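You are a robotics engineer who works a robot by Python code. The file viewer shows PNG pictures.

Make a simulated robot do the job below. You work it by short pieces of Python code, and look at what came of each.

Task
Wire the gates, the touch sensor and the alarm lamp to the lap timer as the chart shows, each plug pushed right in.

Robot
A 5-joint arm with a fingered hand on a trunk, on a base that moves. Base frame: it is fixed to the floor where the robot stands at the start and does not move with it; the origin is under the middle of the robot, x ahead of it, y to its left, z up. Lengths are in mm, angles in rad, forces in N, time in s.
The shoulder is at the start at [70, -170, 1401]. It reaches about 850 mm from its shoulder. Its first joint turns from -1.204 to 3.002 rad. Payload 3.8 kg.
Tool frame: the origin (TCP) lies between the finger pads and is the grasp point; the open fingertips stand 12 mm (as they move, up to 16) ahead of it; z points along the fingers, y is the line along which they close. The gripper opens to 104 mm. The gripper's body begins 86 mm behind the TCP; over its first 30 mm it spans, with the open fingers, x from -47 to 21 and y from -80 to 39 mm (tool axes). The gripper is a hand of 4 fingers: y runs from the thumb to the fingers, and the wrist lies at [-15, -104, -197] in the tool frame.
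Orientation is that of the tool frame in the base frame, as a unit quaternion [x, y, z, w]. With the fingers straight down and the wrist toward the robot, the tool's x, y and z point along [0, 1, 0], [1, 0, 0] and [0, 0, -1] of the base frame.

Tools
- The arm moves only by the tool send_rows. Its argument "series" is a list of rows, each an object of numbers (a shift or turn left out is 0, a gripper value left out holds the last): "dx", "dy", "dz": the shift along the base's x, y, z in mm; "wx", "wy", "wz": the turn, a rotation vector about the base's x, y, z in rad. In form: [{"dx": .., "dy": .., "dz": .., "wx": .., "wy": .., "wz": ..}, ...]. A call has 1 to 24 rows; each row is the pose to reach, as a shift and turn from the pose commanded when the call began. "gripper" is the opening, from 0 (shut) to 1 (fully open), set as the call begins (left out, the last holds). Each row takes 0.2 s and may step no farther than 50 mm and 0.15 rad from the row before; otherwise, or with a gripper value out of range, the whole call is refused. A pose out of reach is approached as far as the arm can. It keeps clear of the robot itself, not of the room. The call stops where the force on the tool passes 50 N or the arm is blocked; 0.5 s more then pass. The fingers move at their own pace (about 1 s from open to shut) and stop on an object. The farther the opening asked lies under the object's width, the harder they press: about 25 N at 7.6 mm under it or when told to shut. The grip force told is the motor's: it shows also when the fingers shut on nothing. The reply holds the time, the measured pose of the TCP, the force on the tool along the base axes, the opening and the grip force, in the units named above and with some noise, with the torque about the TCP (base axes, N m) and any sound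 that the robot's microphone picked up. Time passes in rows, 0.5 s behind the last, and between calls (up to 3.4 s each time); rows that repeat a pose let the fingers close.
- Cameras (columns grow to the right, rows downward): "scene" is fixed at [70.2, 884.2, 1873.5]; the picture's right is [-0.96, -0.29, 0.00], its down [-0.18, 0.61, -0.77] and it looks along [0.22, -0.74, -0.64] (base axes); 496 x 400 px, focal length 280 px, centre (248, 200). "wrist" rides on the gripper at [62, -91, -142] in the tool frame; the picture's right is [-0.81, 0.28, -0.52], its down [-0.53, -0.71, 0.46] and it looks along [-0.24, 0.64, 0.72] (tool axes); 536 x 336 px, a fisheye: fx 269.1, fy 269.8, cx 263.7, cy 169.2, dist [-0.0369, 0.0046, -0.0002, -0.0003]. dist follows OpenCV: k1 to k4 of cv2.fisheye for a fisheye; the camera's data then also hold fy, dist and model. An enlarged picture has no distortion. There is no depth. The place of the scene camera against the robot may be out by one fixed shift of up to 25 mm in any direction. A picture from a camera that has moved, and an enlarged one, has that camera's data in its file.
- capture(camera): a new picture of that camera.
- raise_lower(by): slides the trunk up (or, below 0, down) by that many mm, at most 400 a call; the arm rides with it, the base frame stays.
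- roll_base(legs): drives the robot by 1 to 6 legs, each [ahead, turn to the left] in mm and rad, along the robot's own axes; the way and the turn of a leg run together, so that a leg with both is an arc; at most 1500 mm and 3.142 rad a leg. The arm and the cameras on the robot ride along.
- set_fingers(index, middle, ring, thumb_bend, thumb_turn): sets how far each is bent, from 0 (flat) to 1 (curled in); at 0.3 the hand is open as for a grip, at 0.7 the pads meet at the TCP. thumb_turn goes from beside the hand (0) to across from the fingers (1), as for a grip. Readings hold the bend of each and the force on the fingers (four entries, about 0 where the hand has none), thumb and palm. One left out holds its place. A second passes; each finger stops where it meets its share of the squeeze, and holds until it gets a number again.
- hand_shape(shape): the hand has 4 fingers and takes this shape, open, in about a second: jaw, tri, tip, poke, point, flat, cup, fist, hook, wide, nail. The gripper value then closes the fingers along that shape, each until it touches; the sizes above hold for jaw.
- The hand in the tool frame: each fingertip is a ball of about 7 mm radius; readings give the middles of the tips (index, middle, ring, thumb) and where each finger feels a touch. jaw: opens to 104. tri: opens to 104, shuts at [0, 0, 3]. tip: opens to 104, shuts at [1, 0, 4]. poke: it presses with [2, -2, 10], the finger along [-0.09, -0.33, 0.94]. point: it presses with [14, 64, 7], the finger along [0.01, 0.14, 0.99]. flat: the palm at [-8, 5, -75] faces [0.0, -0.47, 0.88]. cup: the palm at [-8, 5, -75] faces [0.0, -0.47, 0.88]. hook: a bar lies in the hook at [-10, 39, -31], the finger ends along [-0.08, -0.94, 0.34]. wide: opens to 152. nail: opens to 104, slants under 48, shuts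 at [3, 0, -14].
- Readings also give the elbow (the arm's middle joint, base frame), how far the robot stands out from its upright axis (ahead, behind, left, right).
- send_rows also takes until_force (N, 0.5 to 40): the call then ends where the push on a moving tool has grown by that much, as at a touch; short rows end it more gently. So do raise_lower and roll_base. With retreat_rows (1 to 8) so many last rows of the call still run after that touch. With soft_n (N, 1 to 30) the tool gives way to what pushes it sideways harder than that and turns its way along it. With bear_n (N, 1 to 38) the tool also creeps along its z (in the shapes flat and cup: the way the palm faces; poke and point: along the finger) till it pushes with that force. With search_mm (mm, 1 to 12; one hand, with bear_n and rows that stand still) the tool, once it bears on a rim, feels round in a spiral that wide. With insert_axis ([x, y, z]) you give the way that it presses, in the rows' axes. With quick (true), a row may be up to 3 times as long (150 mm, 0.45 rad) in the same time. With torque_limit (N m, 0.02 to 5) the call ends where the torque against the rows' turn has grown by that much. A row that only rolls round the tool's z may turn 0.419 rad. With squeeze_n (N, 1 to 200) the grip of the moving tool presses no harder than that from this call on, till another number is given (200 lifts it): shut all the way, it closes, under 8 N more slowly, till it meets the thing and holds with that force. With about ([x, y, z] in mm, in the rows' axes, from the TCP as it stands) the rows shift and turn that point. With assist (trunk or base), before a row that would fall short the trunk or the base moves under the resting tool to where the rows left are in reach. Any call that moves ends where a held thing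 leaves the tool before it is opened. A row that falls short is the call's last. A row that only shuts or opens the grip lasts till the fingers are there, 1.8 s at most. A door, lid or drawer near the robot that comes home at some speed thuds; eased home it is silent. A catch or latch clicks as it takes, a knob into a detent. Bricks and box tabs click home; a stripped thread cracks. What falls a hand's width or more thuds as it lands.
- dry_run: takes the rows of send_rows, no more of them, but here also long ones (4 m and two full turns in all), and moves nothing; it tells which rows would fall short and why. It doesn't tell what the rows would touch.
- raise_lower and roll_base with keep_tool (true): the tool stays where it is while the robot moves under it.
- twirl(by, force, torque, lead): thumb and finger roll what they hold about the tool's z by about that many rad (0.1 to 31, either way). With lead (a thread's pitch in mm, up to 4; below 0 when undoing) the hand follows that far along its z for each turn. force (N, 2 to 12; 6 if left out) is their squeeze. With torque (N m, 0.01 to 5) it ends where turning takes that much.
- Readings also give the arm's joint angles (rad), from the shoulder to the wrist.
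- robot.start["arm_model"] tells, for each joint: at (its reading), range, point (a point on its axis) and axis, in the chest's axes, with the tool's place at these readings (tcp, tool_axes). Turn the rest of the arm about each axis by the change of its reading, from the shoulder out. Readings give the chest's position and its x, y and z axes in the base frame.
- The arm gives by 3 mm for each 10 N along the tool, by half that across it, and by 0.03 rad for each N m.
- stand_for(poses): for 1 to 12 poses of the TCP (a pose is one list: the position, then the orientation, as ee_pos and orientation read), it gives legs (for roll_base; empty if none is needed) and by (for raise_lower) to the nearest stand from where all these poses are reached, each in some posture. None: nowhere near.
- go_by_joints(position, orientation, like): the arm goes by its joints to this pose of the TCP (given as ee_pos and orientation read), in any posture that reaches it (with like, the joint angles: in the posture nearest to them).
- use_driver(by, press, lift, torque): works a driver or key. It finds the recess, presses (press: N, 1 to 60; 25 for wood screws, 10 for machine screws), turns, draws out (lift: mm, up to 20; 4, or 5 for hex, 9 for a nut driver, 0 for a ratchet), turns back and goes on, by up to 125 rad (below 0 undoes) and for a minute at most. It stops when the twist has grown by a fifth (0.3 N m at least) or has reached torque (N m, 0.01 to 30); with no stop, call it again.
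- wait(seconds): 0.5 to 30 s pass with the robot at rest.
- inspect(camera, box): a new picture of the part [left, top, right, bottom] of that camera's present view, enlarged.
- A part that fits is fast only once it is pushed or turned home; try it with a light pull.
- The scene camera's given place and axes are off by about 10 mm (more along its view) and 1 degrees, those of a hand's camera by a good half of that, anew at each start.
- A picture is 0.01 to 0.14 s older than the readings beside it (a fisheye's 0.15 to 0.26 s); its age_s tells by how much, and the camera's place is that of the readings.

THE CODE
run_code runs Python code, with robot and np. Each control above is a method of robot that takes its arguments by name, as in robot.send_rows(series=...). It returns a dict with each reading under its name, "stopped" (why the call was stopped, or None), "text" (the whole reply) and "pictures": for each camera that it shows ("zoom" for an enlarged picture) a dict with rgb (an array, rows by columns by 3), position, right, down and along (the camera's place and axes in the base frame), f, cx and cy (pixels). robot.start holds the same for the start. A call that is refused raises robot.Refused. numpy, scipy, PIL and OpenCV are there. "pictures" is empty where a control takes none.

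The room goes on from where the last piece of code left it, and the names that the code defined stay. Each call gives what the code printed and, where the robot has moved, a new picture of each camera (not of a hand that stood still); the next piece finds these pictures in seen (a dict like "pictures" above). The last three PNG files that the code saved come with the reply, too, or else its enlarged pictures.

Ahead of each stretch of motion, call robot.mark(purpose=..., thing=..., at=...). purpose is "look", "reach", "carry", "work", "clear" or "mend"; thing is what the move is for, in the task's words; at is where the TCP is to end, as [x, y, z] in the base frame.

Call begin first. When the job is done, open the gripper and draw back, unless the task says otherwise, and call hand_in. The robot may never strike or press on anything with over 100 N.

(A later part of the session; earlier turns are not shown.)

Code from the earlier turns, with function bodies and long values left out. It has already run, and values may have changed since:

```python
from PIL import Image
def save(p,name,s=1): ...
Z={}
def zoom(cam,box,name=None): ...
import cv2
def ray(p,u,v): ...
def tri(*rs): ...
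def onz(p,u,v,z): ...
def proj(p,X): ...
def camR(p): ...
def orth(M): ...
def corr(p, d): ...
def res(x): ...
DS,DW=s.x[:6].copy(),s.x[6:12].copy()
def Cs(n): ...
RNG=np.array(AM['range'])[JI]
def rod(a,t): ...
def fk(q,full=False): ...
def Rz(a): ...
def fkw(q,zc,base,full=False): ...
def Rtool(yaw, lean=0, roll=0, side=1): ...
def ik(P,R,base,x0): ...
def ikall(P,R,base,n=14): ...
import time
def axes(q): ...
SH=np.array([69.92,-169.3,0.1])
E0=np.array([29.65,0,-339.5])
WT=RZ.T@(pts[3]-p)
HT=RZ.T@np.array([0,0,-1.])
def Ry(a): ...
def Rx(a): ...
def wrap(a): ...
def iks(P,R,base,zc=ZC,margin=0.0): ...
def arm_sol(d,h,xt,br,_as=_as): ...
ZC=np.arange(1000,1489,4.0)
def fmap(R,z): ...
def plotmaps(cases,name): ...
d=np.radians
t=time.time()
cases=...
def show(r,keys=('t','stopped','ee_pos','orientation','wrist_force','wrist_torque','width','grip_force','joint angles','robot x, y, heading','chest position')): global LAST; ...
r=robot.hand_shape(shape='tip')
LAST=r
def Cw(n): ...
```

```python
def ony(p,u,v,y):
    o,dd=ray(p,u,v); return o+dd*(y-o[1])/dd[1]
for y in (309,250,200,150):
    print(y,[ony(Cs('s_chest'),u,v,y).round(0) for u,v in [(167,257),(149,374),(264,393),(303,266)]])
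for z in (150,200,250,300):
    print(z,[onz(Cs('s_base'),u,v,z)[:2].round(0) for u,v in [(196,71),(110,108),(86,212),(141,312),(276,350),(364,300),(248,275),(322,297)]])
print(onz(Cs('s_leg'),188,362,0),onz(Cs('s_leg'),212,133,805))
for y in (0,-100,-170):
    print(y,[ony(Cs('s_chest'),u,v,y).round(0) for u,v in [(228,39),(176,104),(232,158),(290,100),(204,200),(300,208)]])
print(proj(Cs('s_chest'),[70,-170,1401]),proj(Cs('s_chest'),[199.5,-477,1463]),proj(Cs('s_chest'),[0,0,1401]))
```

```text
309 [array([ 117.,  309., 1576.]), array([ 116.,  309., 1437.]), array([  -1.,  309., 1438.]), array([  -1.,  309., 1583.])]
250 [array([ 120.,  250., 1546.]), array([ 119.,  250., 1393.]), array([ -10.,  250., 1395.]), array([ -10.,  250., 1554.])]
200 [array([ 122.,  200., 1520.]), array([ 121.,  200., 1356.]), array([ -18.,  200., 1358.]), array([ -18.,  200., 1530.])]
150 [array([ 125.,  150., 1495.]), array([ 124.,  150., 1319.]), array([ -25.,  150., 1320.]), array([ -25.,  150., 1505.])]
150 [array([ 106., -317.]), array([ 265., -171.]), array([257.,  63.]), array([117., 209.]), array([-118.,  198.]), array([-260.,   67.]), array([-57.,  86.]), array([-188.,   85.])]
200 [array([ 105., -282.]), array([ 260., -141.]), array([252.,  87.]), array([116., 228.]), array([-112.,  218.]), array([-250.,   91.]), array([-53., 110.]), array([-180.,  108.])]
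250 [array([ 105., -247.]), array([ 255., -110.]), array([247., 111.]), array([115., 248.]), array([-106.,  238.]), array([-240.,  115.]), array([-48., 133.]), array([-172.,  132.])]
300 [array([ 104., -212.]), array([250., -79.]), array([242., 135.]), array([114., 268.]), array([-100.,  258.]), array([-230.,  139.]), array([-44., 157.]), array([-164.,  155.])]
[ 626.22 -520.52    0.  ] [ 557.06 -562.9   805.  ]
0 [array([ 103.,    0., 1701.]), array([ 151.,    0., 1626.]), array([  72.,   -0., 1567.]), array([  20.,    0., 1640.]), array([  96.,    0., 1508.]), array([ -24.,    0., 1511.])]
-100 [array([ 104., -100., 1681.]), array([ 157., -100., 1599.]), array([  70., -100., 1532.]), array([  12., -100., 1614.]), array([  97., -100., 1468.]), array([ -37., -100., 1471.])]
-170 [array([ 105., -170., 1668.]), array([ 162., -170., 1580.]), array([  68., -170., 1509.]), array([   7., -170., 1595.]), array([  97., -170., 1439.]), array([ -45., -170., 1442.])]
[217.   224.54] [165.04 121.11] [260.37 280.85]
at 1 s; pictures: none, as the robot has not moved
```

```python
ZT=805.; PSI=d(3.0)
SOCK={'START':[837,367,845],'TOUCHs':[847,207,845],'tF':[854,51.5,845],'tS':[857,-4,845],'tA':[860,-60,845],'tT':[862,-115.5,845],'ALARM':[869,-271,845],'FINISH':[879,-429.5,845]}
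SOCK={k:np.array(v,float) for k,v in SOCK.items()}
PLUG={'gL':([803,152],95),'gR':([832,-469],-85),'rL':([646,270],100),'rR':([782,-398],-82),'bL':([719,401],95),'bR':([743,-81],-88),'yL':([577,108],102),'yR':([682,-463],-79)}
def mkobs():
    U=Rz(PSI); B=[]
    def box(o,lo,hi): B.append((np.array([o[0],o[1],0.]),np.array(lo,float),np.array(hi,float)))
    for k in ('START','TOUCHs','ALARM','FINISH'): box(SOCK[k],[0,-35,ZT],[70,35,ZT+72])
    for k in ('START','FINISH'): box(SOCK[k],[70,-12,ZT],[190,12,ZT+187])
    box(SOCK['ALARM'],[12,-22,ZT],[58,22,ZT+128]); box(SOCK['TOUCHs'],[30,-5,ZT],[125,5,ZT+125])
    box((SOCK['tS']+SOCK['tA'])/2,[0,-119,ZT],[100,119,ZT+108])
    box(SOCK['tS'],[112,-500,ZT],[140,440,ZT+140])
    box(SOCK['tS'],[185,-2000,0],[400,2000,3000])
    return U,B
OB=mkobs()
def sdf(X,table=True):
    U,B=OB; m=np.full(X.shape[:-1],1e4)
    for o,lo,hi in B:
        Y=(X-o)@U; q=np.maximum(lo-Y,Y-hi); m=np.minimum(m,np.linalg.norm(np.maximum(q,0),axis=-1)+np.minimum(q.max(-1),0))
    if table:
        Y=(X-SOCK['tS'])@U; q=np.stack([-335-Y[...,0],abs(Y[...,1]+25)-525,X[...,2]-ZT],-1); m=np.minimum(m,np.linalg.norm(np.maximum(q,0),axis=-1)+np.minimum(q.max(-1),0))
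    return m
TIPS=np.array([[1,22,5,8],[0,-23,4,8]],float)
HAND=np.array([[2,32,-12,9],[4,37,-38,10],[7,33,-60,11],[8,28,-82,14],[0,-33,-15,10],[0,-37,-45,13],[2,-36,-65,18],[3,-36,-85,21],[-9,10,-21,9],[-9,30,-35,10],[-26,8,-27,9],[-27,28,-40,10],[-32,26,-70,12],[-28,15,-95,20],[0,12,-100,22],[-13,-15,-110,34],[-15,-50,-135,35],[-15,-80,-165,36],[-15,-104,-197,42],[62,-91,-150,26],[35,-85,-160,20]],float)
def handclear(P,R):
    return min((sdf(P+HAND[:,:3]@R.T)-HAND[:,3]).min(),(sdf(P+TIPS[:,:3]@R.T,False)-TIPS[:,3]).min())
GZ=4. # the pinch point lies this far along tool z
def pickpose(k,side,lean,roll):
    xy,yaw=PLUG[k]; R=Rtool(d(yaw),d(lean),d(roll),side); return np.array([xy[0],xy[1],ZT+9])-R[:,2]*GZ,R
def inspose(k,side,lean,roll,back=16):
    R=Rtool(PSI,d(lean),d(roll),side); return SOCK[k]-Rz(PSI)[:,0]*back-R[:,2]*GZ,R
for k in PLUG:
    print(k,'side+',[(l,[int(handclear(*pickpose(k,1,l,r))) for r in (-10,0,10)]) for l in (-10,0,10,20,30)])
    if k[1]=='R': print(k,'side-',[(l,[int(handclear(*pickpose(k,-1,l,r))) for r in (-10,0,10)]) for l in (20,30,40,50)])
for k in ('START','tS','ALARM','FINISH'):
    print(k,'side+',[(l,[int(handclear(*inspose(k,1,l,r))) for r in (0,35,70)]) for l in (0,10,20,30)])
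    print(k,'side-',[(l,[int(handclear(*inspose(k,-1,l,r))) for r in (0,-35,-70)]) for l in (20,30,40,50)])
```

```text
gL side+ [(-10, [8, 1, -6]), (0, [11, 5, -1]), (10, [11, 11, 7]), (20, [10, 9, -3]), (30, [9, 5, -3])]
gR side+ [(-10, [-3, 1, 9]), (0, [-36, -13, 8]), (10, [-36, -17, 8]), (20, [-15, -3, 8]), (30, [-24, -3, 7])]
gR side- [(20, [-3, 2, 9]), (30, [-2, 2, 9]), (40, [-1, 3, 7]), (50, [0, 3, 5])]
rL side+ [(-10, [11, 15, 9]), (0, [11, 16, 10]), (10, [11, 16, 10]), (20, [10, 15, 9]), (30, [9, 13, 9])]
rR side+ [(-10, [-10, 15, 9]), (0, [11, 16, 10]), (10, [11, 16, 10]), (20, [-8, 15, 9]), (30, [-23, 3, 9])]
rR side- [(20, [8, 14, 10]), (30, [7, 12, 9]), (40, [5, 10, 7]), (50, [3, 8, 5])]
bL side+ [(-10, [11, 15, 9]), (0, [11, 16, 10]), (10, [11, 16, 10]), (20, [10, 15, 9]), (30, [9, 13, 9])]
bR side+ [(-10, [2, 15, 9]), (0, [10, 16, 10]), (10, [11, 16, 10]), (20, [4, 15, 9]), (30, [-8, 13, 9])]
bR side- [(20, [8, 14, 10]), (30, [7, 12, 9]), (40, [5, 10, 7]), (50, [3, 8, 5])]
yL side+ [(-10, [11, 15, 9]), (0, [11, 16, 10]), (10, [11, 16, 10]), (20, [10, 15, 9]), (30, [9, 13, 9])]
yR side+ [(-10, [11, 15, 9]), (0, [11, 16, 10]), (10, [11, 16, 10]), (20, [10, 15, 9]), (30, [9, 13, 9])]
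yR side- [(20, [8, 14, 10]), (30, [7, 12, 9]), (40, [5, 10, 7]), (50, [3, 8, 5])]
START side+ [(0, [4, 5, 5]), (10, [6, 6, 6]), (20, [6, 6, 6]), (30, [6, 6, 6])]
START side- [(20, [-2, -6, -4]), (30, [2, 0, 1]), (40, [7, 7, 4]), (50, [7, 7, 3])]
tS side+ [(0, [-3, -5, -7]), (10, [6, 6, 6]), (20, [6, 6, 6]), (30, [6, 6, 6])]
tS side- [(20, [-6, -6, -6]), (30, [0, 0, 0]), (40, [7, 7, 4]), (50, [7, 7, 3])]
ALARM side+ [(0, [4, 4, 5]), (10, [6, 6, 6]), (20, [6, 6, 6]), (30, [6, 6, 6])]
ALARM side- [(20, [-2, -6, -4]), (30, [2, 0, 1]), (40, [7, 7, 4]), (50, [7, 7, 3])]
FINISH side+ [(0, [4, 5, 5]), (10, [6, 6, 6]), (20, [6, 6, 6]), (30, [6, 6, 6])]
FINISH side- [(20, [-2, -6, -4]), (30, [2, 0, 1]), (40, [7, 7, 4]), (50, [7, 7, 3])]
at 1 s; pictures: none, as the robot has not moved
```

```python
GX=np.arange(0,501,20.); GY=np.arange(-500,131,20.); GH=np.arange(-60,121,10.); GZC=np.arange(1060,1481,12.)
def baseok(x,y,h):
    ok=(y<=130)
    for lx,ly in ((570,420),(626,-520)): ok=ok&(np.hypot(x-lx,y-ly)>345)
    for cx,cy in ((-45,135),(-45,-135),(-180,135),(-180,-135)):
        X=x+cx*np.cos(h)-cy*np.sin(h); Y=y+cx*np.sin(h)+cy*np.cos(h)
        ok=ok&(X<525-0.056*Y-30)
    return ok
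def armpts(q,zc,x,y,h):
    c1,s1,c2,s2=np.cos(q[...,0]),np.sin(q[...,0]),np.cos(q[...,1]),np.sin(q[...,1])
    ex=np.stack([c1,0*c1,s1],-1); ez1=np.stack([-s1,0*c1,c1],-1)
    ez=s2[...,None]*np.array([0,1.,0])+c2[...,None]*ez1
    E=SH+E0[0]*ex+E0[2]*ez
    def w(p): return np.stack([x+p[...,0]*np.cos(h)-p[...,1]*np.sin(h),y+p[...,0]*np.sin(h)+p[...,1]*np.cos(h),zc+p[...,2]],-1)
    return w(E)
def scan(P,R,margin=0.08):
    W=P+R@WT; out=[]
    X,Y=np.meshgrid(GX,GY,indexing='ij')
    for hd in GH:
        h=d(hd); B=Rz(h); m=baseok(X,Y,h)&(np.hypot(X-W[0],Y-W[1])<800); x,y=X[m],Y[m]
        if not len(x): continue
        Wr=(W-np.stack([x,y,0*x],-1))@B-SH
        dd=Wr[:,None,:]-GZC[None,:,None]*np.array([0,0,1.])
        for br in (0,1):
            q,r,ok=arm_sol(dd,B.T@R@HT,B.T@R[:,0],br)
            ok&=((q>RNG[:,0]+margin)&(q<RNG[:,1]-margin)).all(-1)&(q[...,2]>0.4)
            i,j=np.where(ok[:,:-1]&ok[:,1:]&(r[:,:-1]*r[:,1:]<=0)&(abs(r[:,:-1]-r[:,1:])<0.3))
            if not len(i): continue
            f=r[i,j]/(r[i,j]-r[i,j+1]); qq=q[i,j]+f[:,None]*(q[i,j+1]-q[i,j]); zc=GZC[j]+f*12
            E=armpts(qq,zc,x[i],y[i],h)
            cl=np.min([sdf(E*t+W*(1-t)) for t in (0.3,0.65,1)],0)-55
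            g=cl>15
            out.append(np.c_[x[i],y[i],0*i+hd,zc,qq][g])
    return np.vstack(out) if out else np.zeros((0,9))
t=time.time(); SC={}
for k in PLUG:
    for side,leans in ((1,(10,20)),(-1,(40,))):
        if side<0 and k[1]=='L': continue
        for l in leans:
            o=[]
            for r in (-8,-4,0,4,8):
                P,R=pickpose(k,side,l,r)
                if handclear(P,R)<2: continue
                s=scan(P,R); o.append(np.c_[s,np.full(len(s),r)])
            SC[k,side,l]=np.vstack(o) if o else np.zeros((0,10))
            print(k,side,l,len(SC[k,side,l]),end='; ')
print(time.time()-t)
```

```text
gL 1 10 5464; gL 1 20 5086; gR 1 10 28; gR 1 20 27; gR -1 40 6353; rL 1 10 5499; rL 1 20 5700; rR 1 10 122; rR 1 20 82; rR -1 40 10446; bL 1 10 3687; bL 1 20 4206; bR 1 10 64; bR 1 20 63; bR -1 40 6080; yL 1 10 5666; yL 1 20 5456; yR 1 10 343; yR 1 20 352; yR -1 40 8610; 59.24389171600342
at 1 s; pictures: none, as the robot has not moved
```

```python
t=time.time()
for k in SOCK:
    for side,leans in ((1,(15,)),(-1,(40,))):
        if side<0 and k in('START','TOUCHs','tF'): continue
        for l in leans:
            o=[]
            for r in range(-10,71,8):
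                P,R=inspose(k,side,l,r*side,25)
                s=scan(P,R); o.append(np.c_[s,np.full(len(s),r*side)])
            SC[k,side,l]=np.vstack(o)
            print(k,side,l,len(SC[k,side,l]),end='; ')
print(time.time()-t)
def standplot(keys,hds,name,col=3,lo=1060,hi=1480):
    rows=[]
    for key in keys:
        s=SC[key]; row=[]
        for hd in hds:
            M=np.full((len(GX),len(GY)),np.nan)
            for a in s[s[:,2]==hd]:
                i,j=int(round((a[0]-GX[0])/20)),int(round((a[1]-GY[0])/20)); M[i,j]=np.nanmax([M[i,j],a[col]])
            A=M[::-1,::-1]; im=cv2.applyColorMap(np.clip(np.nan_to_num((A-lo)/(hi-lo)*255),0,255).astype('uint8'),cv2.COLORMAP_TURBO); im[np.isnan(A)]=255
            im=cv2.resize(im,None,fx=4,fy=4,interpolation=cv2.INTER_NEAREST)
            u=int((GY[-1]-0)/5+2); cv2.line(im,(u,0),(u,200),(160,160,160),1); v=int((GX[-1]-300)/5+2); cv2.line(im,(0,v),(200,v),(160,160,160),1)
            cv2.putText(im,f'{key[0]} {key[1]} h{hd}',(2,100),0,0.38,(0,0,0)); row.append(cv2.copyMakeBorder(im,1,1,1,1,cv2.BORDER_CONSTANT))
        rows.append(np.hstack(row))
    cv2.imwrite(name,np.vstack(rows))
hds=[-20,-10,0,10,20,30,40,50,60,80,100]
standplot([(k,1,20) for k in PLUG]+[(k,-1,40) for k in PLUG if k[1]=='R'],hds,'s1.png')
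standplot([k for k in SC if k[0] in SOCK],hds,'s2.png')
```

```text
START 1 15 1700; TOUCHs 1 15 3311; tF 1 15 4893; tS 1 15 5384; tS -1 40 13265; tA 1 15 5887; tA -1 40 14544; tT 1 15 6304; tT -1 40 15668; ALARM 1 15 6780; ALARM -1 40 18018; FINISH 1 15 6233; FINISH -1 40 17531; 81.00016832351685
at 1 s; pictures: s1.png, s2.png
```

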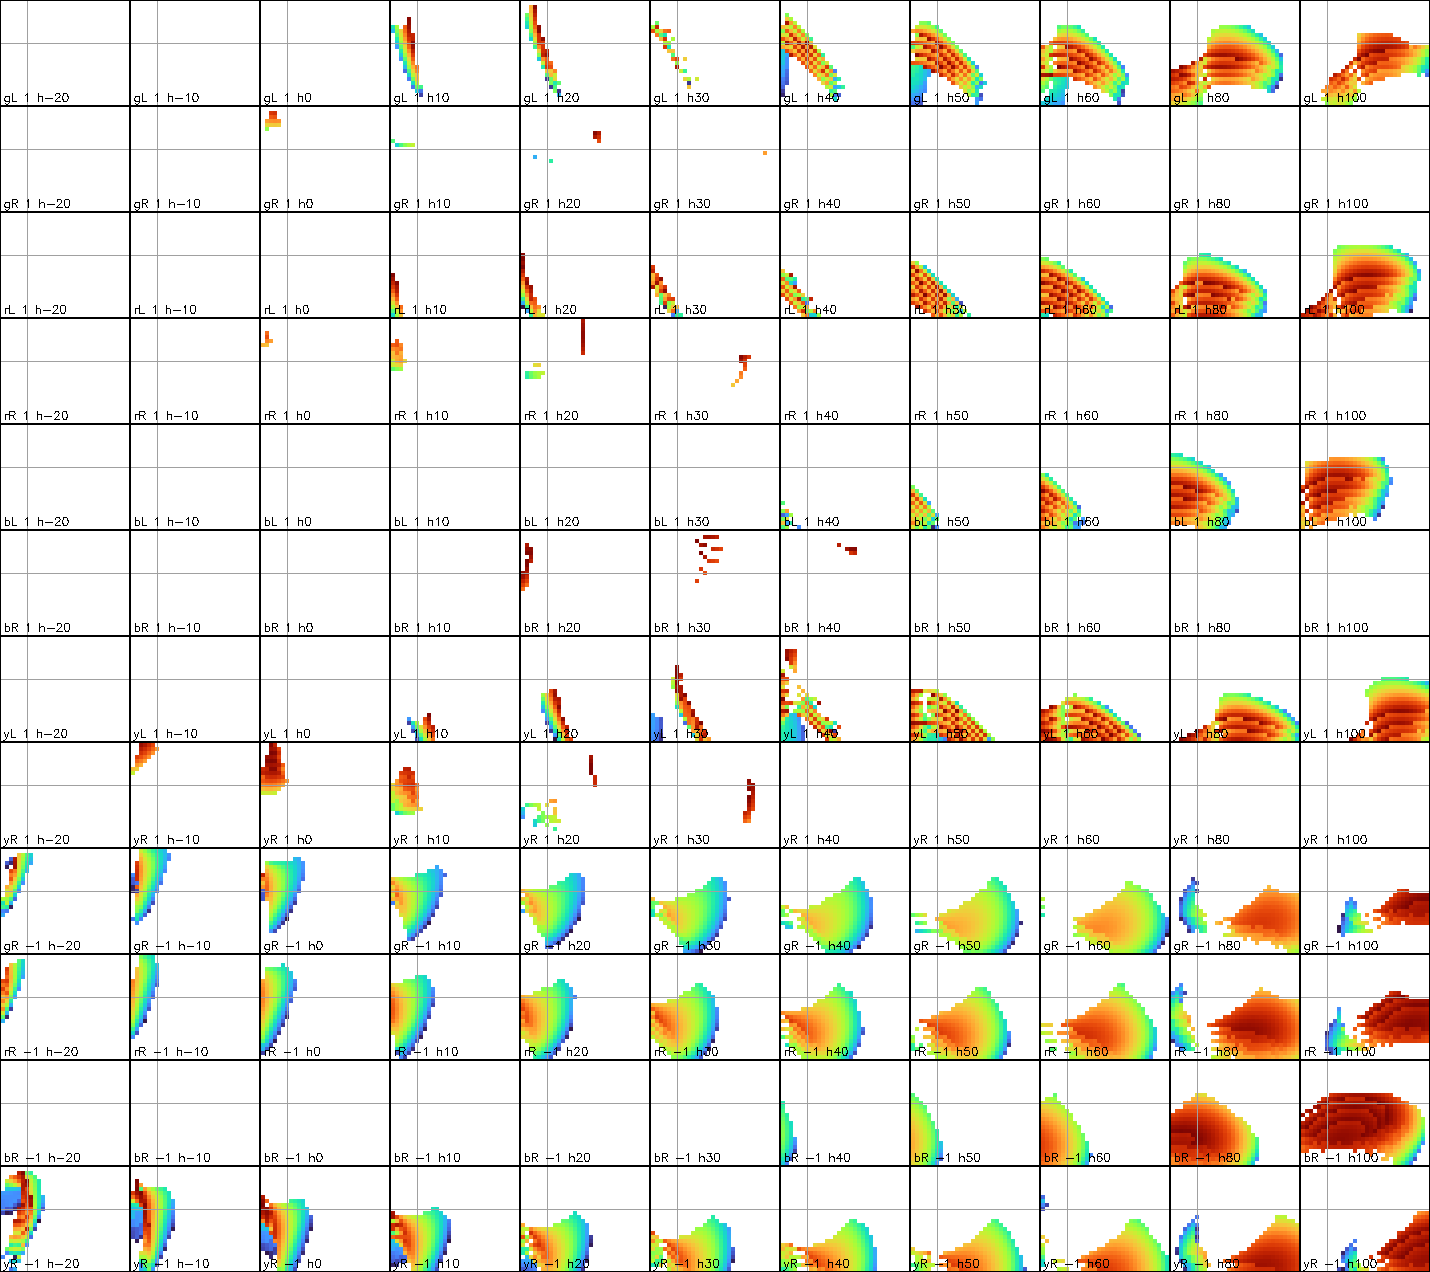

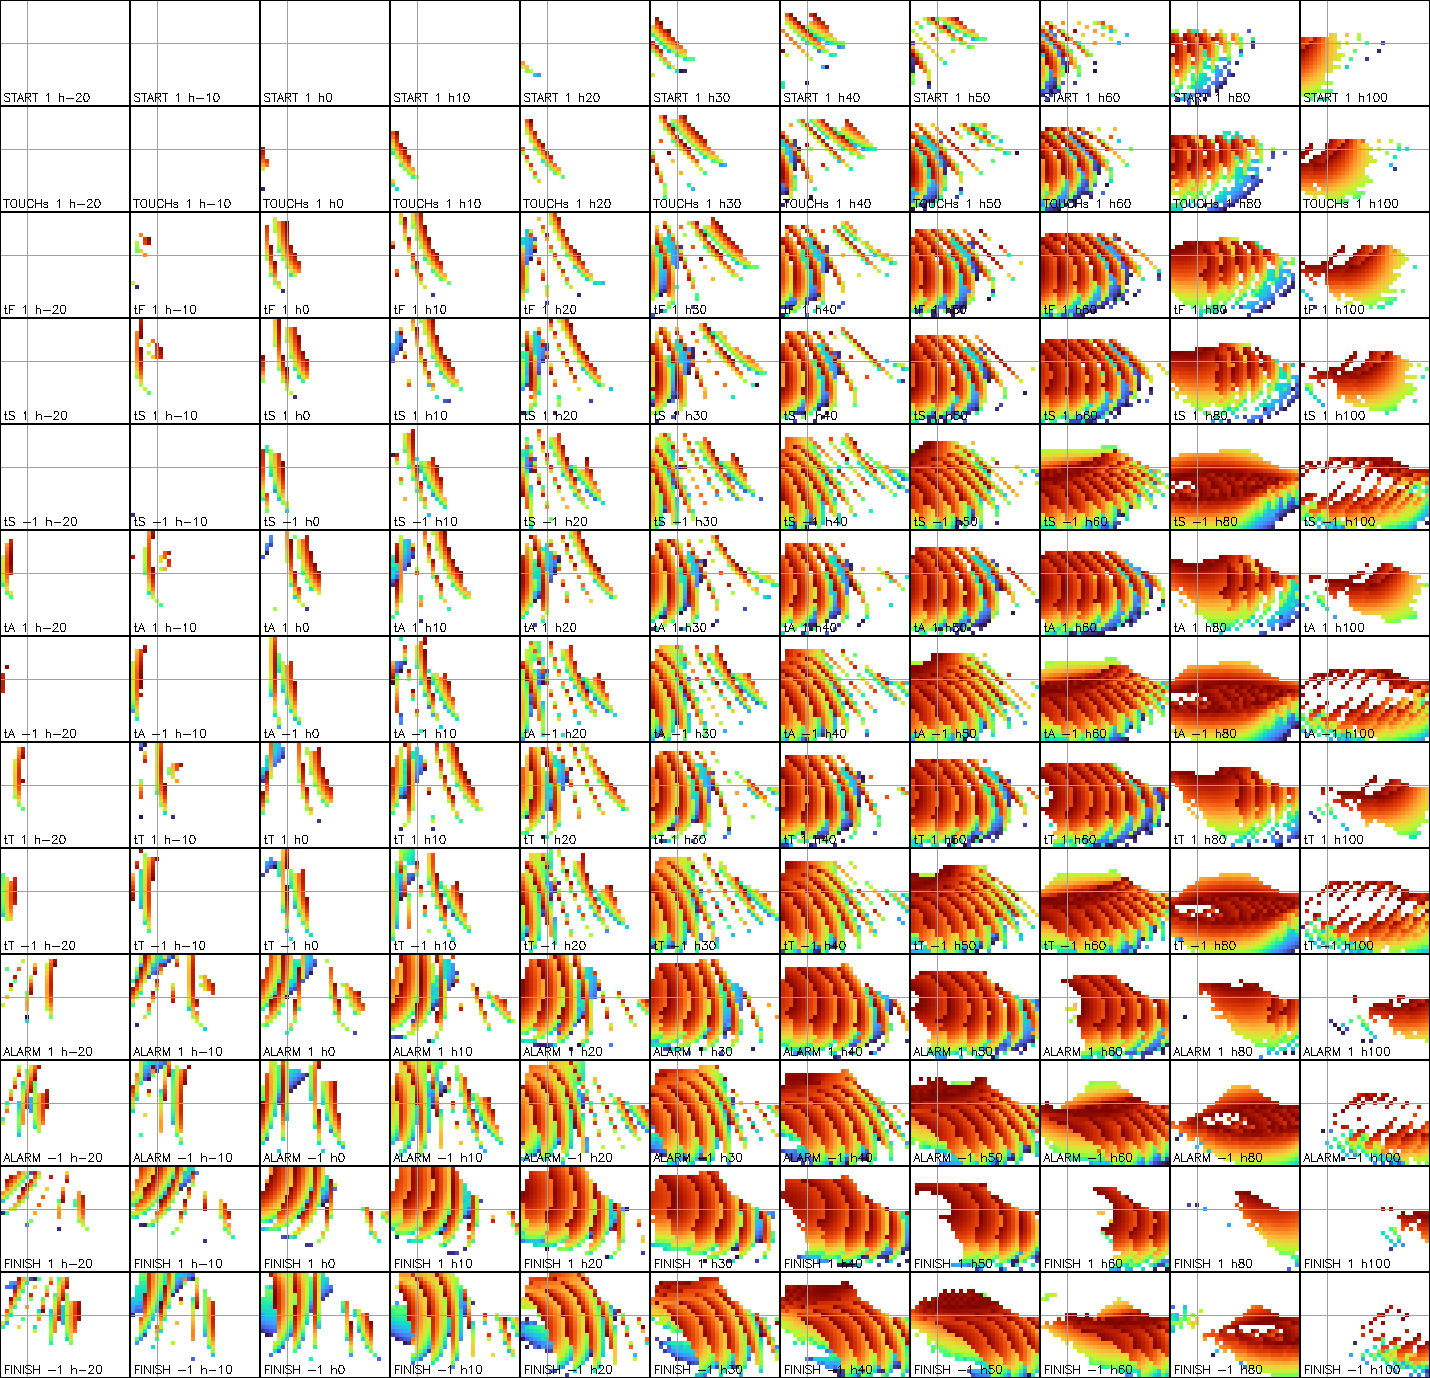

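```python
PLUG['gR2']=([825,-250],-87); PLUG['bL2']=([727,180],92); PLUG['yR2']=([680,-350],-90)
GX=np.arange(60,361,20.); GY=np.arange(-300,101,20.); GH=np.arange(40,111,5.); GZC=np.arange(1160,1461,20.)
XX,YY,ZZ=np.meshgrid(GX,GY,GZC,indexing='ij')
def rollmap(posef,rolls,margin=0.12):
    out=np.full((len(GH),)+XX.shape,np.nan)
    for ih,hd in enumerate(GH):
        B=Rz(d(hd)); prev=None
        for ro in rolls:
            P,R=posef(ro); W=P+R@WT
            dd=(W-np.stack([XX,YY,ZZ],-1))@B-SH; cur=[]
            for br in (0,1):
                q,r,ok=arm_sol(dd,B.T@R@HT,B.T@R[:,0],br)
                ok&=((q>RNG[:,0]+margin)&(q<RNG[:,1]-margin)).all(-1)&(q[...,2]>0.55); cur.append((r,ok))
                if prev is not None:
                    r0,ok0=prev[br]; m=ok&ok0&(r*r0<=0); out[ih][m]=(pro+(ro-pro)*r0/(r0-r+1e-12))[m]
            prev=cur;pro=ro
        out[ih][~baseok(XX,YY,d(hd))]=np.nan
    return out
t=time.time(); RM={}
for k,side in (('gL',1),('bL2',1),('bL',1),('rL',1),('yL',1),('gR2',-1),('bR',-1),('rR',-1),('yR2',-1)):
    for l in ((12,22) if side>0 else (36,44)):
        RM[k,l]=rollmap(lambda r:pickpose(k,side,l,r),(-8,0,8))
for k,side in (('START',1),('tA',1),('tF',1),('TOUCHs',1),('tS',-1),('ALARM',-1),('FINISH',-1),('tT',-1)):
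    for l in ((12,22) if side>0 else (36,44)):
        RM[k,l]=rollmap(lambda r:inspose(k,side,l,r,25),np.array([-15,0,15,30,45,60])*side)
print(time.time()-t)
JOBS=[('gL','START',1),('bL2','tA',1),('rL','tF',1),('yL','TOUCHs',1),('gR2','tS',-1),('bR','ALARM',-1),('rR','FINISH',-1),('yR2','tT',-1)]
F={}
for a,b,side in JOBS:
    ls=(12,22) if side>0 else (36,44)
    same=np.any([~np.isnan(RM[a,l])&~np.isnan(RM[b,l]) for l in ls],0)
    anyz=np.any([(~np.isnan(RM[a,l])).any(-1)&(~np.isnan(RM[b,l])).any(-1) for l in ls],0)
    F[a]=(same,anyz); print(a,b,same.any(-1).sum(),anyz.sum())
def top(cnt,n=12):
    idx=np.argsort(-cnt.ravel())[:n]
    for i in idx:
        ih,ix,iy=np.unravel_index(i,cnt.shape); print(GH[ih],GX[ix],GY[iy],cnt[ih,ix,iy],[(a,GZC[F[a][0][ih,ix,iy]].astype(int).tolist()[::10] if F[a][0][ih,ix,iy].any() else int(F[a][1][ih,ix,iy])) for a,_,_ in JOBS])
top(sum(F[a][1]*1.+0.3*F[a][0].any(-1) for a,_,_ in JOBS))
```

```text
23.226686000823975
gL START 1115 1551
bL2 tA 1312 1970
rL tF 953 1456
yL TOUCHs 843 1019
gR2 tS 3029 3297
bR ALARM 588 1311
rR FINISH 643 1171
yR2 tT 1695 2039
70.0 140.0 -100.0 10.1 [('gL', 1), ('bL2', [1320]), ('rL', [1300]), ('yL', [1240]), ('gR2', [1320]), ('bR', [1380]), ('rR', [1360]), ('yR2', [1380])]
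70.0 140.0 -80.0 10.1 [('gL', 1), ('bL2', [1320]), ('rL', [1320]), ('yL', [1240]), ('gR2', [1340]), ('bR', [1380]), ('rR', [1360]), ('yR2', [1380])]
75.0 140.0 -100.0 10.1 [('gL', 1), ('bL2', [1360]), ('rL', [1320]), ('yL', [1260]), ('gR2', [1360]), ('bR', [1400]), ('rR', [1360]), ('yR2', [1400])]
80.0 160.0 -140.0 10.1 [('gL', 1), ('bL2', [1400]), ('rL', [1320]), ('yL', [1260]), ('gR2', [1360]), ('bR', [1420]), ('rR', [1400]), ('yR2', [1400])]
70.0 160.0 -100.0 9.8 [('gL', 1), ('bL2', [1340]), ('rL', [1320]), ('yL', [1260]), ('gR2', [1320]), ('bR', 1), ('rR', [1380]), ('yR2', [1380])]
70.0 160.0 -80.0 9.8 [('gL', 1), ('bL2', [1340]), ('rL', [1340]), ('yL', [1260]), ('gR2', [1340]), ('bR', 1), ('rR', [1380]), ('yR2', [1380])]
60.0 140.0 -80.0 9.8 [('gL', 1), ('bL2', [1300]), ('rL', [1300]), ('yL', [1220]), ('gR2', [1280]), ('bR', 1), ('rR', [1340]), ('yR2', [1340])]
60.0 140.0 -100.0 9.8 [('gL', 1), ('bL2', [1300]), ('rL', [1280]), ('yL', [1200]), ('gR2', [1280]), ('bR', 1), ('rR', [1340]), ('yR2', [1320])]
75.0 160.0 -120.0 9.8 [('gL', 1), ('bL2', [1360]), ('rL', [1320]), ('yL', [1260]), ('gR2', [1340]), ('bR', 1), ('rR', [1380]), ('yR2', [1380])]
65.0 160.0 -100.0 9.8 [('gL', 1), ('bL2', [1340]), ('rL', [1320]), ('yL', [1240]), ('gR2', [1300]), ('bR', 1), ('rR', [1380]), ('yR2', [1360])]
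65.0 160.0 -60.0 9.8 [('gL', 1), ('bL2', [1320]), ('rL', [1320]), ('yL', [1260]), ('gR2', [1320]), ('bR', 1), ('rR', [1360]), ('yR2', [1380])]
65.0 160.0 -80.0 9.8 [('gL', 1), ('bL2', [1340]), ('rL', [1320]), ('yL', [1260]), ('gR2', [1300]), ('bR', 1), ('rR', [1360]), ('yR2', [1360])]
at 1 s; pictures: none, as the robot has not moved
```

```python
from scipy.optimize import brentq
def sol1(P,R,base,zc,br):
    B=Rz(base[2]); W=B.T@(P+R@WT-np.array([base[0],base[1],zc]))-SH
    q,r,ok=arm_sol(W[None],B.T@R@HT,B.T@R[:,0],br); return q[0],r[0],ok[0]
def solve_param(posef,lo,hi,base,zc,margin=0.03,n=13):
    out=[]
    for br in (0,1):
        ts=np.linspace(lo,hi,n); v=[sol1(*posef(t),base,zc,br) for t in ts]
        for i in range(n-1):
            if v[i][2] and v[i+1][2] and v[i][1]*v[i+1][1]<=0:
                t=brentq(lambda t:sol1(*posef(t),base,zc,br)[1],ts[i],ts[i+1]); q=sol1(*posef(t),base,zc,br)[0]
                if ((q>RNG[:,0]+margin)&(q<RNG[:,1]-margin)).all(): out.append((t,q))
    return out
def report(base,jobs=JOBS,lp=18,lm=40):
    print('STAND',base); base=(base[0],base[1],d(base[2]))
    for a,b,side in jobs:
        l=lp if side>0 else lm
        print(a,[(ro,int(s[5]),s[:5].round(2).tolist()) for ro in (-6,0,6) for s in iks(*pickpose(a,side,l,ro),base,ZC)])
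        print('   ',b,[(ro,int(s[5]),s[:5].round(2).tolist()) for ro in (0,20,40) for s in iks(*inspose(b,side,l,ro*side,25),base,ZC)])
report((150,-90,72)); report((200,-60,72))
```

```text
STAND (150, -90, 72)
gL [(-6, 1369, [-0.13, 0.7, 1.26, -0.65, 1.53])]
    START []
bL2 [(-6, 1266, [-0.24, 0.78, 1.84, -1.17, 1.68]), (0, 1362, [-0.16, 0.61, 1.5, -0.92, 1.56])]
    tA [(0, 1476, [0.27, 0.64, 0.39, -1.11, 2.56])]
rL [(-6, 1143, [0.08, 0.58, 2.13, -1.63, 1.3]), (0, 1246, [0.0, 0.5, 1.88, -1.36, 1.32]), (6, 1372, [0.03, 0.39, 1.46, -1.01, 1.29])]
    tF [(0, 1382, [0.28, 0.64, 0.89, -1.62, 2.55])]
yL [(0, 1212, [-0.71, 1.02, 2.43, -1.34, 1.99]), (6, 1321, [-0.59, 0.67, 2.08, -1.06, 1.67])]
    TOUCHs [(20, 1400, [0.65, 0.51, 0.46, -1.25, 2.59])]
gR2 [(-6, 1442, [-0.26, 0.76, 0.66, -0.77, 0.99]), (0, 1399, [-0.51, 0.84, 1.03, -0.96, 1.22]), (6, 1354, [-0.7, 0.95, 1.27, -1.1, 1.44])]
    tS [(0, 1433, [-0.43, 0.83, 1.0, 0.2, 0.06]), (20, 1322, [-0.92, 1.4, 1.59, -0.38, 0.56])]
bR [(-6, 1360, [-0.32, 0.75, 1.47, -1.55, 1.04]), (0, 1313, [-0.41, 0.83, 1.67, -1.68, 1.16]), (6, 1270, [-0.49, 0.92, 1.82, -1.79, 1.27])]
    ALARM [(20, 1435, [-0.66, 0.87, 0.58, 0.51, -0.02]), (40, 1390, [-1.02, 1.08, 1.14, -0.11, 0.14])]
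rR [(-6, 1398, [-0.86, 0.86, 0.96, -0.6, 1.37])]
    FINISH [(40, 1366, [-0.91, 0.94, 0.5, 0.48, -0.03])]
yR2 [(-6, 1399, [-0.99, 0.81, 1.42, -1.03, 1.53])]
    tT [(0, 1457, [-0.41, 0.79, 0.57, 0.62, 0.01]), (20, 1412, [-0.74, 1.0, 1.19, -0.05, 0.13])]
STAND (200, -60, 72)
gL [(-6, 1305, [-0.44, 0.9, 1.72, -0.89, 1.83]), (0, 1441, [-0.16, 0.59, 1.13, -0.52, 1.51])]
    START []
bL2 [(-6, 1228, [-0.42, 0.89, 2.12, -1.34, 1.85]), (0, 1310, [-0.36, 0.71, 1.87, -1.13, 1.72]), (6, 1428, [-0.21, 0.52, 1.41, -0.79, 1.56])]
    tA []
rL [(-6, 1080, [0.14, 0.57, 2.41, -1.96, 1.27]), (0, 1185, [-0.06, 0.52, 2.21, -1.63, 1.36]), (6, 1298, [-0.12, 0.43, 1.9, -1.3, 1.36])]
    tF [(0, 1439, [0.13, 0.57, 0.96, -1.56, 2.66])]
yL []
    TOUCHs [(20, 1470, [0.49, 0.44, 0.51, -1.16, 2.69])]
gR2 [(-6, 1442, [-0.52, 0.76, 0.96, -0.88, 1.17]), (0, 1388, [-0.76, 0.87, 1.28, -1.05, 1.41]), (6, 1340, [-0.95, 1.0, 1.5, -1.19, 1.65])]
    tS [(20, 1386, [-0.76, 1.04, 1.56, -0.41, 0.18])]
bR [(-6, 1357, [-0.49, 0.75, 1.67, -1.61, 1.16]), (0, 1309, [-0.58, 0.84, 1.85, -1.75, 1.29]), (6, 1265, [-0.66, 0.94, 2.0, -1.87, 1.41])]
    ALARM [(20, 1474, [-0.56, 0.74, 0.37, 0.66, -0.16]), (40, 1462, [-0.79, 0.82, 0.93, -0.03, -0.18])]
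rR []
    FINISH []
yR2 []
    tT []
at 1 s; pictures: none, as the robot has not moved
```

```python
GX=np.arange(60,361,20.); GY=np.arange(-300,121,20.); GH=np.arange(30,116,5.); GZC=np.arange(1160,1461,20.)
XX,YY,ZZ=np.meshgrid(GX,GY,GZC,indexing='ij')
RQ=RNG.copy(); RQ[2,0]=0.45
def qualmap(posef,rolls,pen):
    out=np.full((len(GH),)+XX.shape,-1.)
    for ih,hd in enumerate(GH):
        B=Rz(d(hd)); prev=None
        for ro in rolls:
            P,R=posef(ro); W=P+R@WT
            dd=(W-np.stack([XX,YY,ZZ],-1))@B-SH; cur=[]
            for br in (0,1):
                q,r,ok=arm_sol(dd,B.T@R@HT,B.T@R[:,0],br)
                mg=np.minimum(q-RQ[:,0],RQ[:,1]-q).min(-1); cur.append((r,ok,mg))
                if prev is not None:
                    r0,ok0,mg0=prev[br]; m=ok&ok0&(r*r0<=0); f=r0/(r0-r+1e-12)
                    ql=np.minimum(np.minimum(mg0+(mg-mg0)*f,pen(pro+(ro-pro)*f)),0.5)
                    out[ih][m]=np.maximum(out[ih][m],ql[m])
            prev=cur;pro=ro
        out[ih][~baseok(XX,YY,d(hd))]=-1
    return out
t=time.time(); QM={}
PLUG['yR2']=PLUG['yR']; PLUG['yL2']=PLUG['yL']
for a,b,side in JOBS:
    for l in ((12,18,24) if side>0 else (36,42)):
        QM[a,l]=qualmap(lambda r:pickpose(a,side,l,r),(-9,0,9),lambda r:(9-abs(r))/12)
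        QM[b,l]=qualmap(lambda r:inspose(b,side,l,r,25),np.array([-15,0,15,30,45,60])*side,lambda r:(37-abs(r*side-22))/30)
print(time.time()-t)
QJ={};QJ2={}
for a,b,side in JOBS:
    ls=(12,18,24) if side>0 else (36,42)
    QJ[a]=np.max([np.minimum(QM[a,l],QM[b,l]) for l in ls],0)
    QJ2[a]=np.max([np.minimum(QM[a,l].max(-1),QM[b,l].max(-1)) for l in ls],0)
def best(group,n=6):
    for mode in (0,1):
        Q=np.min([QJ[a].max(-1) if mode==0 else QJ2[a] for a in group],0)
        for i in np.argsort(-Q.ravel())[:n]:
            ih,ix,iy=np.unravel_index(i,Q.shape); print(mode,GH[ih],GX[ix],GY[iy],round(Q[ih,ix,iy],2),[(a,int(GZC[QJ[a][ih,ix,iy].argmax()]),round(QJ[a][ih,ix,iy].max(),2)) for a in group])
    print()
best(['gL']);best(['gR2','bR','rR','yR2']);best(['bL2','rL','yL']);best(['gL','bL2','rL','yL'])
```

```text
35.51018524169922
0 50.0 240.0 120.0 0.5 [('gL', 1420, np.float64(0.5))]
0 50.0 240.0 80.0 0.5 [('gL', 1400, np.float64(0.5))]
0 50.0 240.0 100.0 0.5 [('gL', 1400, np.float64(0.5))]
0 50.0 260.0 120.0 0.5 [('gL', 1420, np.float64(0.5))]
0 55.0 220.0 100.0 0.5 [('gL', 1400, np.float64(0.5))]
0 50.0 260.0 100.0 0.49 [('gL', 1420, np.float64(0.49))]
1 55.0 220.0 100.0 0.5 [('gL', 1400, np.float64(0.5))]
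1 50.0 240.0 120.0 0.5 [('gL', 1420, np.float64(0.5))]
1 50.0 240.0 80.0 0.5 [('gL', 1400, np.float64(0.5))]
1 50.0 220.0 80.0 0.5 [('gL', 1400, np.float64(0.44))]
1 50.0 220.0 60.0 0.5 [('gL', 1380, np.float64(0.45))]
1 50.0 220.0 120.0 0.5 [('gL', 1420, np.float64(0.42))]

0 90.0 100.0 -300.0 0.12 [('gR2', 1380, np.float64(0.23)), ('bR', 1380, np.float64(0.17)), ('rR', 1380, np.float64(0.12)), ('yR2', 1420, np.float64(0.19))]
0 85.0 100.0 -260.0 0.1 [('gR2', 1380, np.float64(0.31)), ('bR', 1380, np.float64(0.21)), ('rR', 1360, np.float64(0.1)), ('yR2', 1400, np.float64(0.11))]
0 90.0 100.0 -280.0 0.1 [('gR2', 1380, np.float64(0.12)), ('bR', 1400, np.float64(0.26)), ('rR', 1380, np.float64(0.1)), ('yR2', 1420, np.float64(0.13))]
0 90.0 120.0 -300.0 0.1 [('gR2', 1400, np.float64(0.21)), ('bR', 1400, np.float64(0.21)), ('rR', 1400, np.float64(0.17)), ('yR2', 1420, np.float64(0.1))]
0 85.0 120.0 -280.0 0.1 [('gR2', 1380, np.float64(0.42)), ('bR', 1380, np.float64(0.13)), ('rR', 1400, np.float64(0.2)), ('yR2', 1400, np.float64(0.1))]
0 85.0 100.0 -280.0 0.08 [('gR2', 1380, np.float64(0.27)), ('bR', 1360, np.float64(0.08)), ('rR', 1380, np.float64(0.17)), ('yR2', 1400, np.float64(0.14))]
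1 80.0 80.0 -300.0 0.23 [('gR2', 1300, np.float64(0.03)), ('bR', 1160, np.float64(-1.0)), ('rR', 1360, np.float64(0.23)), ('yR2', 1380, np.float64(0.17))]
1 80.0 60.0 -300.0 0.21 [('gR2', 1300, np.float64(-0.56)), ('bR', 1160, np.float64(-1.0)), ('rR', 1160, np.float64(-1.0)), ('yR2', 1340, np.float64(0.04))]
1 80.0 100.0 -300.0 0.21 [('gR2', 1320, np.float64(0.15)), ('bR', 1160, np.float64(-1.0)), ('rR', 1380, np.float64(0.24)), ('yR2', 1400, np.float64(0.21))]
1 80.0 80.0 -280.0 0.2 [('gR2', 1320, np.float64(0.08)), ('bR', 1160, np.float64(-1.0)), ('rR', 1360, np.float64(0.2)), ('yR2', 1380, np.float64(0.15))]
1 85.0 100.0 -300.0 0.18 [('gR2', 1360, np.float64(0.28)), ('bR', 1360, np.float64(0.04)), ('rR', 1380, np.float64(0.19)), ('yR2', 1400, np.float64(0.17))]
1 90.0 100.0 -300.0 0.18 [('gR2', 1380, np.float64(0.23)), ('bR', 1380, np.float64(0.17)), ('rR', 1380, np.float64(0.12)), ('yR2', 1420, np.float64(0.19))]

0 45.0 140.0 40.0 0.5 [('bL2', 1360, np.float64(0.5)), ('rL', 1360, np.float64(0.5)), ('yL', 1340, np.float64(0.5))]
0 45.0 200.0 100.0 0.5 [('bL2', 1400, np.float64(0.5)), ('rL', 1400, np.float64(0.5)), ('yL', 1420, np.float64(0.5))]
0 45.0 140.0 100.0 0.5 [('bL2', 1380, np.float64(0.5)), ('rL', 1380, np.float64(0.5)), ('yL', 1360, np.float64(0.5))]
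0 45.0 160.0 60.0 0.5 [('bL2', 1380, np.float64(0.5)), ('rL', 1380, np.float64(0.5)), ('yL', 1360, np.float64(0.5))]
0 45.0 160.0 80.0 0.5 [('bL2', 1400, np.float64(0.5)), ('rL', 1380, np.float64(0.5)), ('yL', 1360, np.float64(0.5))]
0 45.0 200.0 120.0 0.5 [('bL2', 1420, np.float64(0.5)), ('rL', 1420, np.float64(0.5)), ('yL', 1440, np.float64(0.5))]
1 50.0 140.0 60.0 0.5 [('bL2', 1400, np.float64(0.5)), ('rL', 1380, np.float64(0.5)), ('yL', 1360, np.float64(0.5))]
1 50.0 140.0 0.0 0.5 [('bL2', 1380, np.float64(0.5)), ('rL', 1380, np.float64(0.5)), ('yL', 1340, np.float64(0.5))]
1 50.0 140.0 40.0 0.5 [('bL2', 1380, np.float64(0.5)), ('rL', 1380, np.float64(0.5)), ('yL', 1340, np.float64(0.5))]
1 50.0 140.0 20.0 0.5 [('bL2', 1380, np.float64(0.5)), ('rL', 1380, np.float64(0.5)), ('yL', 1360, np.float64(0.5))]
1 45.0 160.0 40.0 0.5 [('bL2', 1380, np.float64(0.5)), ('rL', 1380, np.float64(0.49)), ('yL', 1360, np.float64(0.5))]
1 50.0 160.0 40.0 0.5 [('bL2', 1400, np.float64(0.5)), ('rL', 1380, np.float64(0.5)), ('yL', 1380, np.float64(0.5))]

0 45.0 240.0 120.0 0.44 [('gL', 1440, np.float64(0.47)), ('bL2', 1420, np.float64(0.5)), ('rL', 1400, np.float64(0.44)), ('yL', 1460, np.float64(0.44))]
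0 40.0 240.0 120.0 0.41 [('gL', 1440, np.float64(0.41)), ('bL2', 1420, np.float64(0.5)), ('rL', 1380, np.float64(0.43)), ('yL', 1460, np.float64(0.5))]
0 45.0 220.0 80.0 0.41 [('gL', 1400, np.float64(0.42)), ('bL2', 1420, np.float64(0.5)), ('rL', 1380, np.float64(0.41)), ('yL', 1400, np.float64(0.46))]
0 40.0 260.0 120.0 0.4 [('gL', 1400, np.float64(0.42)), ('bL2', 1420, np.float64(0.5)), ('rL', 1460, np.float64(0.4)), ('yL', 1460, np.float64(0.49))]
0 40.0 240.0 100.0 0.39 [('gL', 1400, np.float64(0.42)), ('bL2', 1420, np.float64(0.5)), ('rL', 1460, np.float64(0.39)), ('yL', 1440, np.float64(0.5))]
0 45.0 240.0 100.0 0.39 [('gL', 1420, np.float64(0.47)), ('bL2', 1420, np.float64(0.47)), ('rL', 1380, np.float64(0.39)), ('yL', 1460, np.float64(0.44))]
1 45.0 200.0 60.0 0.48 [('gL', 1380, np.float64(0.28)), ('bL2', 1420, np.float64(0.5)), ('rL', 1380, np.float64(0.41)), ('yL', 1380, np.float64(0.5))]
1 45.0 200.0 80.0 0.47 [('gL', 1400, np.float64(0.26)), ('bL2', 1420, np.float64(0.5)), ('rL', 1400, np.float64(0.5)), ('yL', 1380, np.float64(0.5))]
1 45.0 220.0 100.0 0.47 [('gL', 1420, np.float64(0.38)), ('bL2', 1420, np.float64(0.5)), ('rL', 1400, np.float64(0.47)), ('yL', 1460, np.float64(0.46))]
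1 45.0 220.0 80.0 0.46 [('gL', 1400, np.float64(0.42)), ('bL2', 1420, np.float64(0.5)), ('rL', 1380, np.float64(0.41)), ('yL', 1400, np.float64(0.46))]
1 45.0 180.0 60.0 0.46 [('gL', 1360, np.float64(0.15)), ('bL2', 1400, np.float64(0.5)), ('rL', 1400, np.float64(0.49)), ('yL', 1360, np.float64(0.5))]
1 50.0 180.0 60.0 0.45 [('gL', 1380, np.float64(0.16)), ('bL2', 1420, np.float64(0.5)), ('rL', 1400, np.float64(0.46)), ('yL', 1380, np.float64(0.45))]
at 1 s; pictures: none, as the robot has not moved
```

```python
GX=np.arange(60,461,20.); GY=np.arange(-340,121,20.); GH=np.arange(-20,101,5.); GZC=np.arange(1160,1461,20.)
XX,YY,ZZ=np.meshgrid(GX,GY,GZC,indexing='ij')
t=time.time(); QM={}
for a,b,side in JOBS[4:]:
    for l in (35,42):
        QM[a,l]=qualmap(lambda r:pickpose(a,side,l,r),(-12,0,12),lambda r:(12-abs(r))/15)
        QM[b,l]=qualmap(lambda r:inspose(b,side,l,r,25),np.array([-15,0,15,30,45,60])*side,lambda r:(37-abs(r*side-22))/30)
    QJ[a]=np.max([np.minimum(QM[a,l],QM[b,l]) for l in (35,42)],0)
    QJ2[a]=np.max([np.minimum(QM[a,l].max(-1),QM[b,l].max(-1)) for l in (35,42)],0)
print(time.time()-t)
for g in (['gR2'],['bR'],['rR'],['yR2'],['gR2','bR'],['rR','yR2'],['gR2','rR','yR2'],['gR2','bR','rR','yR2']): best(g,3)
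```

```text
25.53093647956848
0 80.0 260.0 -180.0 0.5 [('gR2', 1440, np.float64(0.5))]
0 85.0 240.0 -280.0 0.5 [('gR2', 1400, np.float64(0.5))]
0 85.0 240.0 -300.0 0.5 [('gR2', 1380, np.float64(0.5))]
1 45.0 220.0 -80.0 0.5 [('gR2', 1300, np.float64(0.43))]
1 45.0 200.0 -100.0 0.5 [('gR2', 1280, np.float64(0.44))]
1 45.0 200.0 -80.0 0.5 [('gR2', 1300, np.float64(0.45))]

0 90.0 160.0 -160.0 0.33 [('bR', 1460, np.float64(0.33))]
0 95.0 160.0 -240.0 0.31 [('bR', 1460, np.float64(0.31))]
0 95.0 160.0 -200.0 0.31 [('bR', 1460, np.float64(0.31))]
1 90.0 160.0 -340.0 0.41 [('bR', 1400, np.float64(0.15))]
1 95.0 160.0 -340.0 0.4 [('bR', 1420, np.float64(0.18))]
1 95.0 160.0 -320.0 0.4 [('bR', 1440, np.float64(0.19))]

0 35.0 160.0 -140.0 0.46 [('rR', 1220, np.float64(0.46))]
0 40.0 100.0 -200.0 0.46 [('rR', 1180, np.float64(0.46))]
0 55.0 60.0 -300.0 0.46 [('rR', 1240, np.float64(0.46))]
1 55.0 120.0 -300.0 0.5 [('rR', 1300, np.float64(0.17))]
1 70.0 200.0 -340.0 0.48 [('rR', 1420, np.float64(0.21))]
1 65.0 200.0 -320.0 0.48 [('rR', 1400, np.float64(0.19))]

0 15.0 220.0 0.0 0.5 [('yR2', 1300, np.float64(0.5))]
0 35.0 60.0 -180.0 0.5 [('yR2', 1220, np.float64(0.5))]
0 35.0 60.0 -200.0 0.5 [('yR2', 1200, np.float64(0.5))]
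1 40.0 80.0 -300.0 0.5 [('yR2', 1200, np.float64(0.47))]
1 40.0 80.0 -200.0 0.5 [('yR2', 1280, np.float64(0.5))]
1 40.0 80.0 -220.0 0.5 [('yR2', 1220, np.float64(0.5))]

0 90.0 160.0 -160.0 0.33 [('gR2', 1420, np.float64(0.41)), ('bR', 1460, np.float64(0.33))]
0 95.0 160.0 -240.0 0.31 [('gR2', 1440, np.float64(0.34)), ('bR', 1460, np.float64(0.31))]
0 95.0 160.0 -200.0 0.31 [('gR2', 1440, np.float64(0.32)), ('bR', 1460, np.float64(0.31))]
1 90.0 160.0 -340.0 0.41 [('gR2', 1380, np.float64(0.45)), ('bR', 1400, np.float64(0.15))]
1 90.0 140.0 -340.0 0.39 [('gR2', 1380, np.float64(0.43)), ('bR', 1400, np.float64(0.09))]
1 85.0 160.0 -200.0 0.39 [('gR2', 1400, np.float64(0.49)), ('bR', 1440, np.float64(0.26))]

0 40.0 100.0 -200.0 0.46 [('rR', 1180, np.float64(0.46)), ('yR2', 1260, np.float64(0.5))]
0 40.0 100.0 -220.0 0.45 [('rR', 1180, np.float64(0.45)), ('yR2', 1240, np.float64(0.5))]
0 60.0 100.0 -340.0 0.44 [('rR', 1300, np.float64(0.44)), ('yR2', 1300, np.float64(0.49))]
1 60.0 100.0 -340.0 0.48 [('rR', 1300, np.float64(0.44)), ('yR2', 1300, np.float64(0.49))]
1 50.0 100.0 -280.0 0.47 [('rR', 1240, np.float64(0.41)), ('yR2', 1260, np.float64(0.49))]
1 40.0 100.0 -200.0 0.46 [('rR', 1180, np.float64(0.46)), ('yR2', 1260, np.float64(0.5))]

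0 65.0 100.0 -340.0 0.33 [('gR2', 1200, np.float64(0.33)), ('rR', 1340, np.float64(0.37)), ('yR2', 1340, np.float64(0.37))]
0 55.0 120.0 -240.0 0.33 [('gR2', 1200, np.float64(0.34)), ('rR', 1320, np.float64(0.33)), ('yR2', 1360, np.float64(0.33))]
0 60.0 120.0 -280.0 0.33 [('gR2', 1220, np.float64(0.36)), ('rR', 1340, np.float64(0.33)), ('yR2', 1360, np.float64(0.33))]
1 65.0 120.0 -320.0 0.36 [('gR2', 1240, np.float64(0.39)), ('rR', 1360, np.float64(0.31)), ('yR2', 1340, np.float64(0.33))]
1 70.0 100.0 -340.0 0.35 [('gR2', 1200, np.float64(0.31)), ('rR', 1360, np.float64(0.35)), ('yR2', 1360, np.float64(0.24))]
1 65.0 100.0 -340.0 0.34 [('gR2', 1200, np.float64(0.33)), ('rR', 1340, np.float64(0.37)), ('yR2', 1340, np.float64(0.37))]

0 95.0 140.0 -320.0 0.19 [('gR2', 1400, np.float64(0.28)), ('bR', 1420, np.float64(0.22)), ('rR', 1420, np.float64(0.19)), ('yR2', 1440, np.float64(0.19))]
0 90.0 120.0 -320.0 0.17 [('gR2', 1380, np.float64(0.34)), ('bR', 1400, np.float64(0.19)), ('rR', 1400, np.float64(0.17)), ('yR2', 1440, np.float64(0.23))]
0 85.0 120.0 -280.0 0.17 [('gR2', 1380, np.float64(0.42)), ('bR', 1400, np.float64(0.17)), ('rR', 1400, np.float64(0.2)), ('yR2', 1420, np.float64(0.18))]
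1 85.0 120.0 -340.0 0.29 [('gR2', 1320, np.float64(0.26)), ('bR', 1340, np.float64(-0.11)), ('rR', 1420, np.float64(0.29)), ('yR2', 1420, np.float64(0.29))]
1 85.0 100.0 -340.0 0.25 [('gR2', 1320, np.float64(0.17)), ('bR', 1160, np.float64(-1.0)), ('rR', 1400, np.float64(0.25)), ('yR2', 1400, np.float64(0.24))]
1 85.0 120.0 -320.0 0.24 [('gR2', 1340, np.float64(0.34)), ('bR', 1360, np.float64(0.07)), ('rR', 1420, np.float64(0.24)), ('yR2', 1420, np.float64(0.25))]
at 1 s; pictures: none, as the robot has not moved
```

```python
def refresh():
    global LAST
    r=robot.capture(camera='wrist'); return r
def cur(cam):
    r=robot.capture(camera=cam); return r['pictures'][cam]
def C(p):
    return corr(p,DS if abs(p['position'][2]-1873.5)<1 else DW)
def look(cam,X,half=45,full=None,name=None):
    full=full if full is not None else cur(cam)
    u,v=proj(C(full),X); H,W=full['rgb'].shape[:2]
    if not(-5<u<W+5 and -5<v<H+5): return None
    u=np.clip(u,half,W-half); v=np.clip(v,half,H-half)
    return zoom(cam,[round(u-half),round(v-half),round(u+half),round(v+half)],name)
def crop(p,c,h=30,s=5,marks=()):
    M=np.array([[s,0,s*(h-c[0])],[0,s,s*(h-c[1])]],float)
    im=cv2.warpAffine(np.asarray(p['rgb']),M,(2*h*s,2*h*s),flags=cv2.INTER_CUBIC)
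    for m in marks:
        q=tuple(np.round(M@np.r_[m,1]).astype(int)); cv2.drawMarker(im,q,(255,0,255),cv2.MARKER_CROSS,9,1)
    return im
def sheet(ims,name,n=4):
    ims=list(ims); h=max(i.shape[0] for i in ims); w=max(i.shape[1] for i in ims)
    ims=[cv2.copyMakeBorder(i,0,h-i.shape[0],0,w-i.shape[1],cv2.BORDER_CONSTANT) for i in ims]
    n=min(n,len(ims))
    while len(ims)%n: ims.append(ims[0]*0)
    Image.fromarray(np.vstack([np.hstack(ims[i:i+n]) for i in range(0,len(ims),n)])).save(name)
fw=cur('wrist'); fs=cur('scene'); ims=[]
V0={}
for k in ('FINISH','ALARM','tT','tA','tS','tF'):
    p=look('wrist',SOCK[k],25,fw)
    if p is None: continue
    V0[k]=p; c=proj(C(p),SOCK[k]); print(k,p['f'],c,p['rgb'].shape); ims.append(crop(p,c,50,3,[c]))
VS={}
for k in SOCK:
    p=look('scene',SOCK[k],20,fs); VS[k]=p; c=proj(C(p),SOCK[k]); print(k,p['f'],c); ims.append(crop(p,c,50,3,[c]))
sheet(ims,'socks.png',5)
```

```text
FINISH 1999.5 [260.22 281.65] (536, 536, 3)
ALARM 1999.5 [282.67 285.87] (536, 536, 3)
tT 1611.1 [284.29 224.73] (536, 536, 3)
tA 1508.8 [265.76 138.77] (536, 536, 3)
tS 1398.4 [249.38  65.43] (536, 536, 3)
START 2799.6 [243.42 196.01]
TOUCHs 2799.6 [244.   201.43]
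tF 2799.6 [244.01 198.55]
tS 2799.6 [244.36 197.08]
tA 2799.6 [252.48 198.85]
tT 2799.6 [249.21 195.08]
ALARM 2799.6 [246.07 202.38]
FINISH 2799.6 [245.94 197.04]
at 1 s; pictures: socks.png
```

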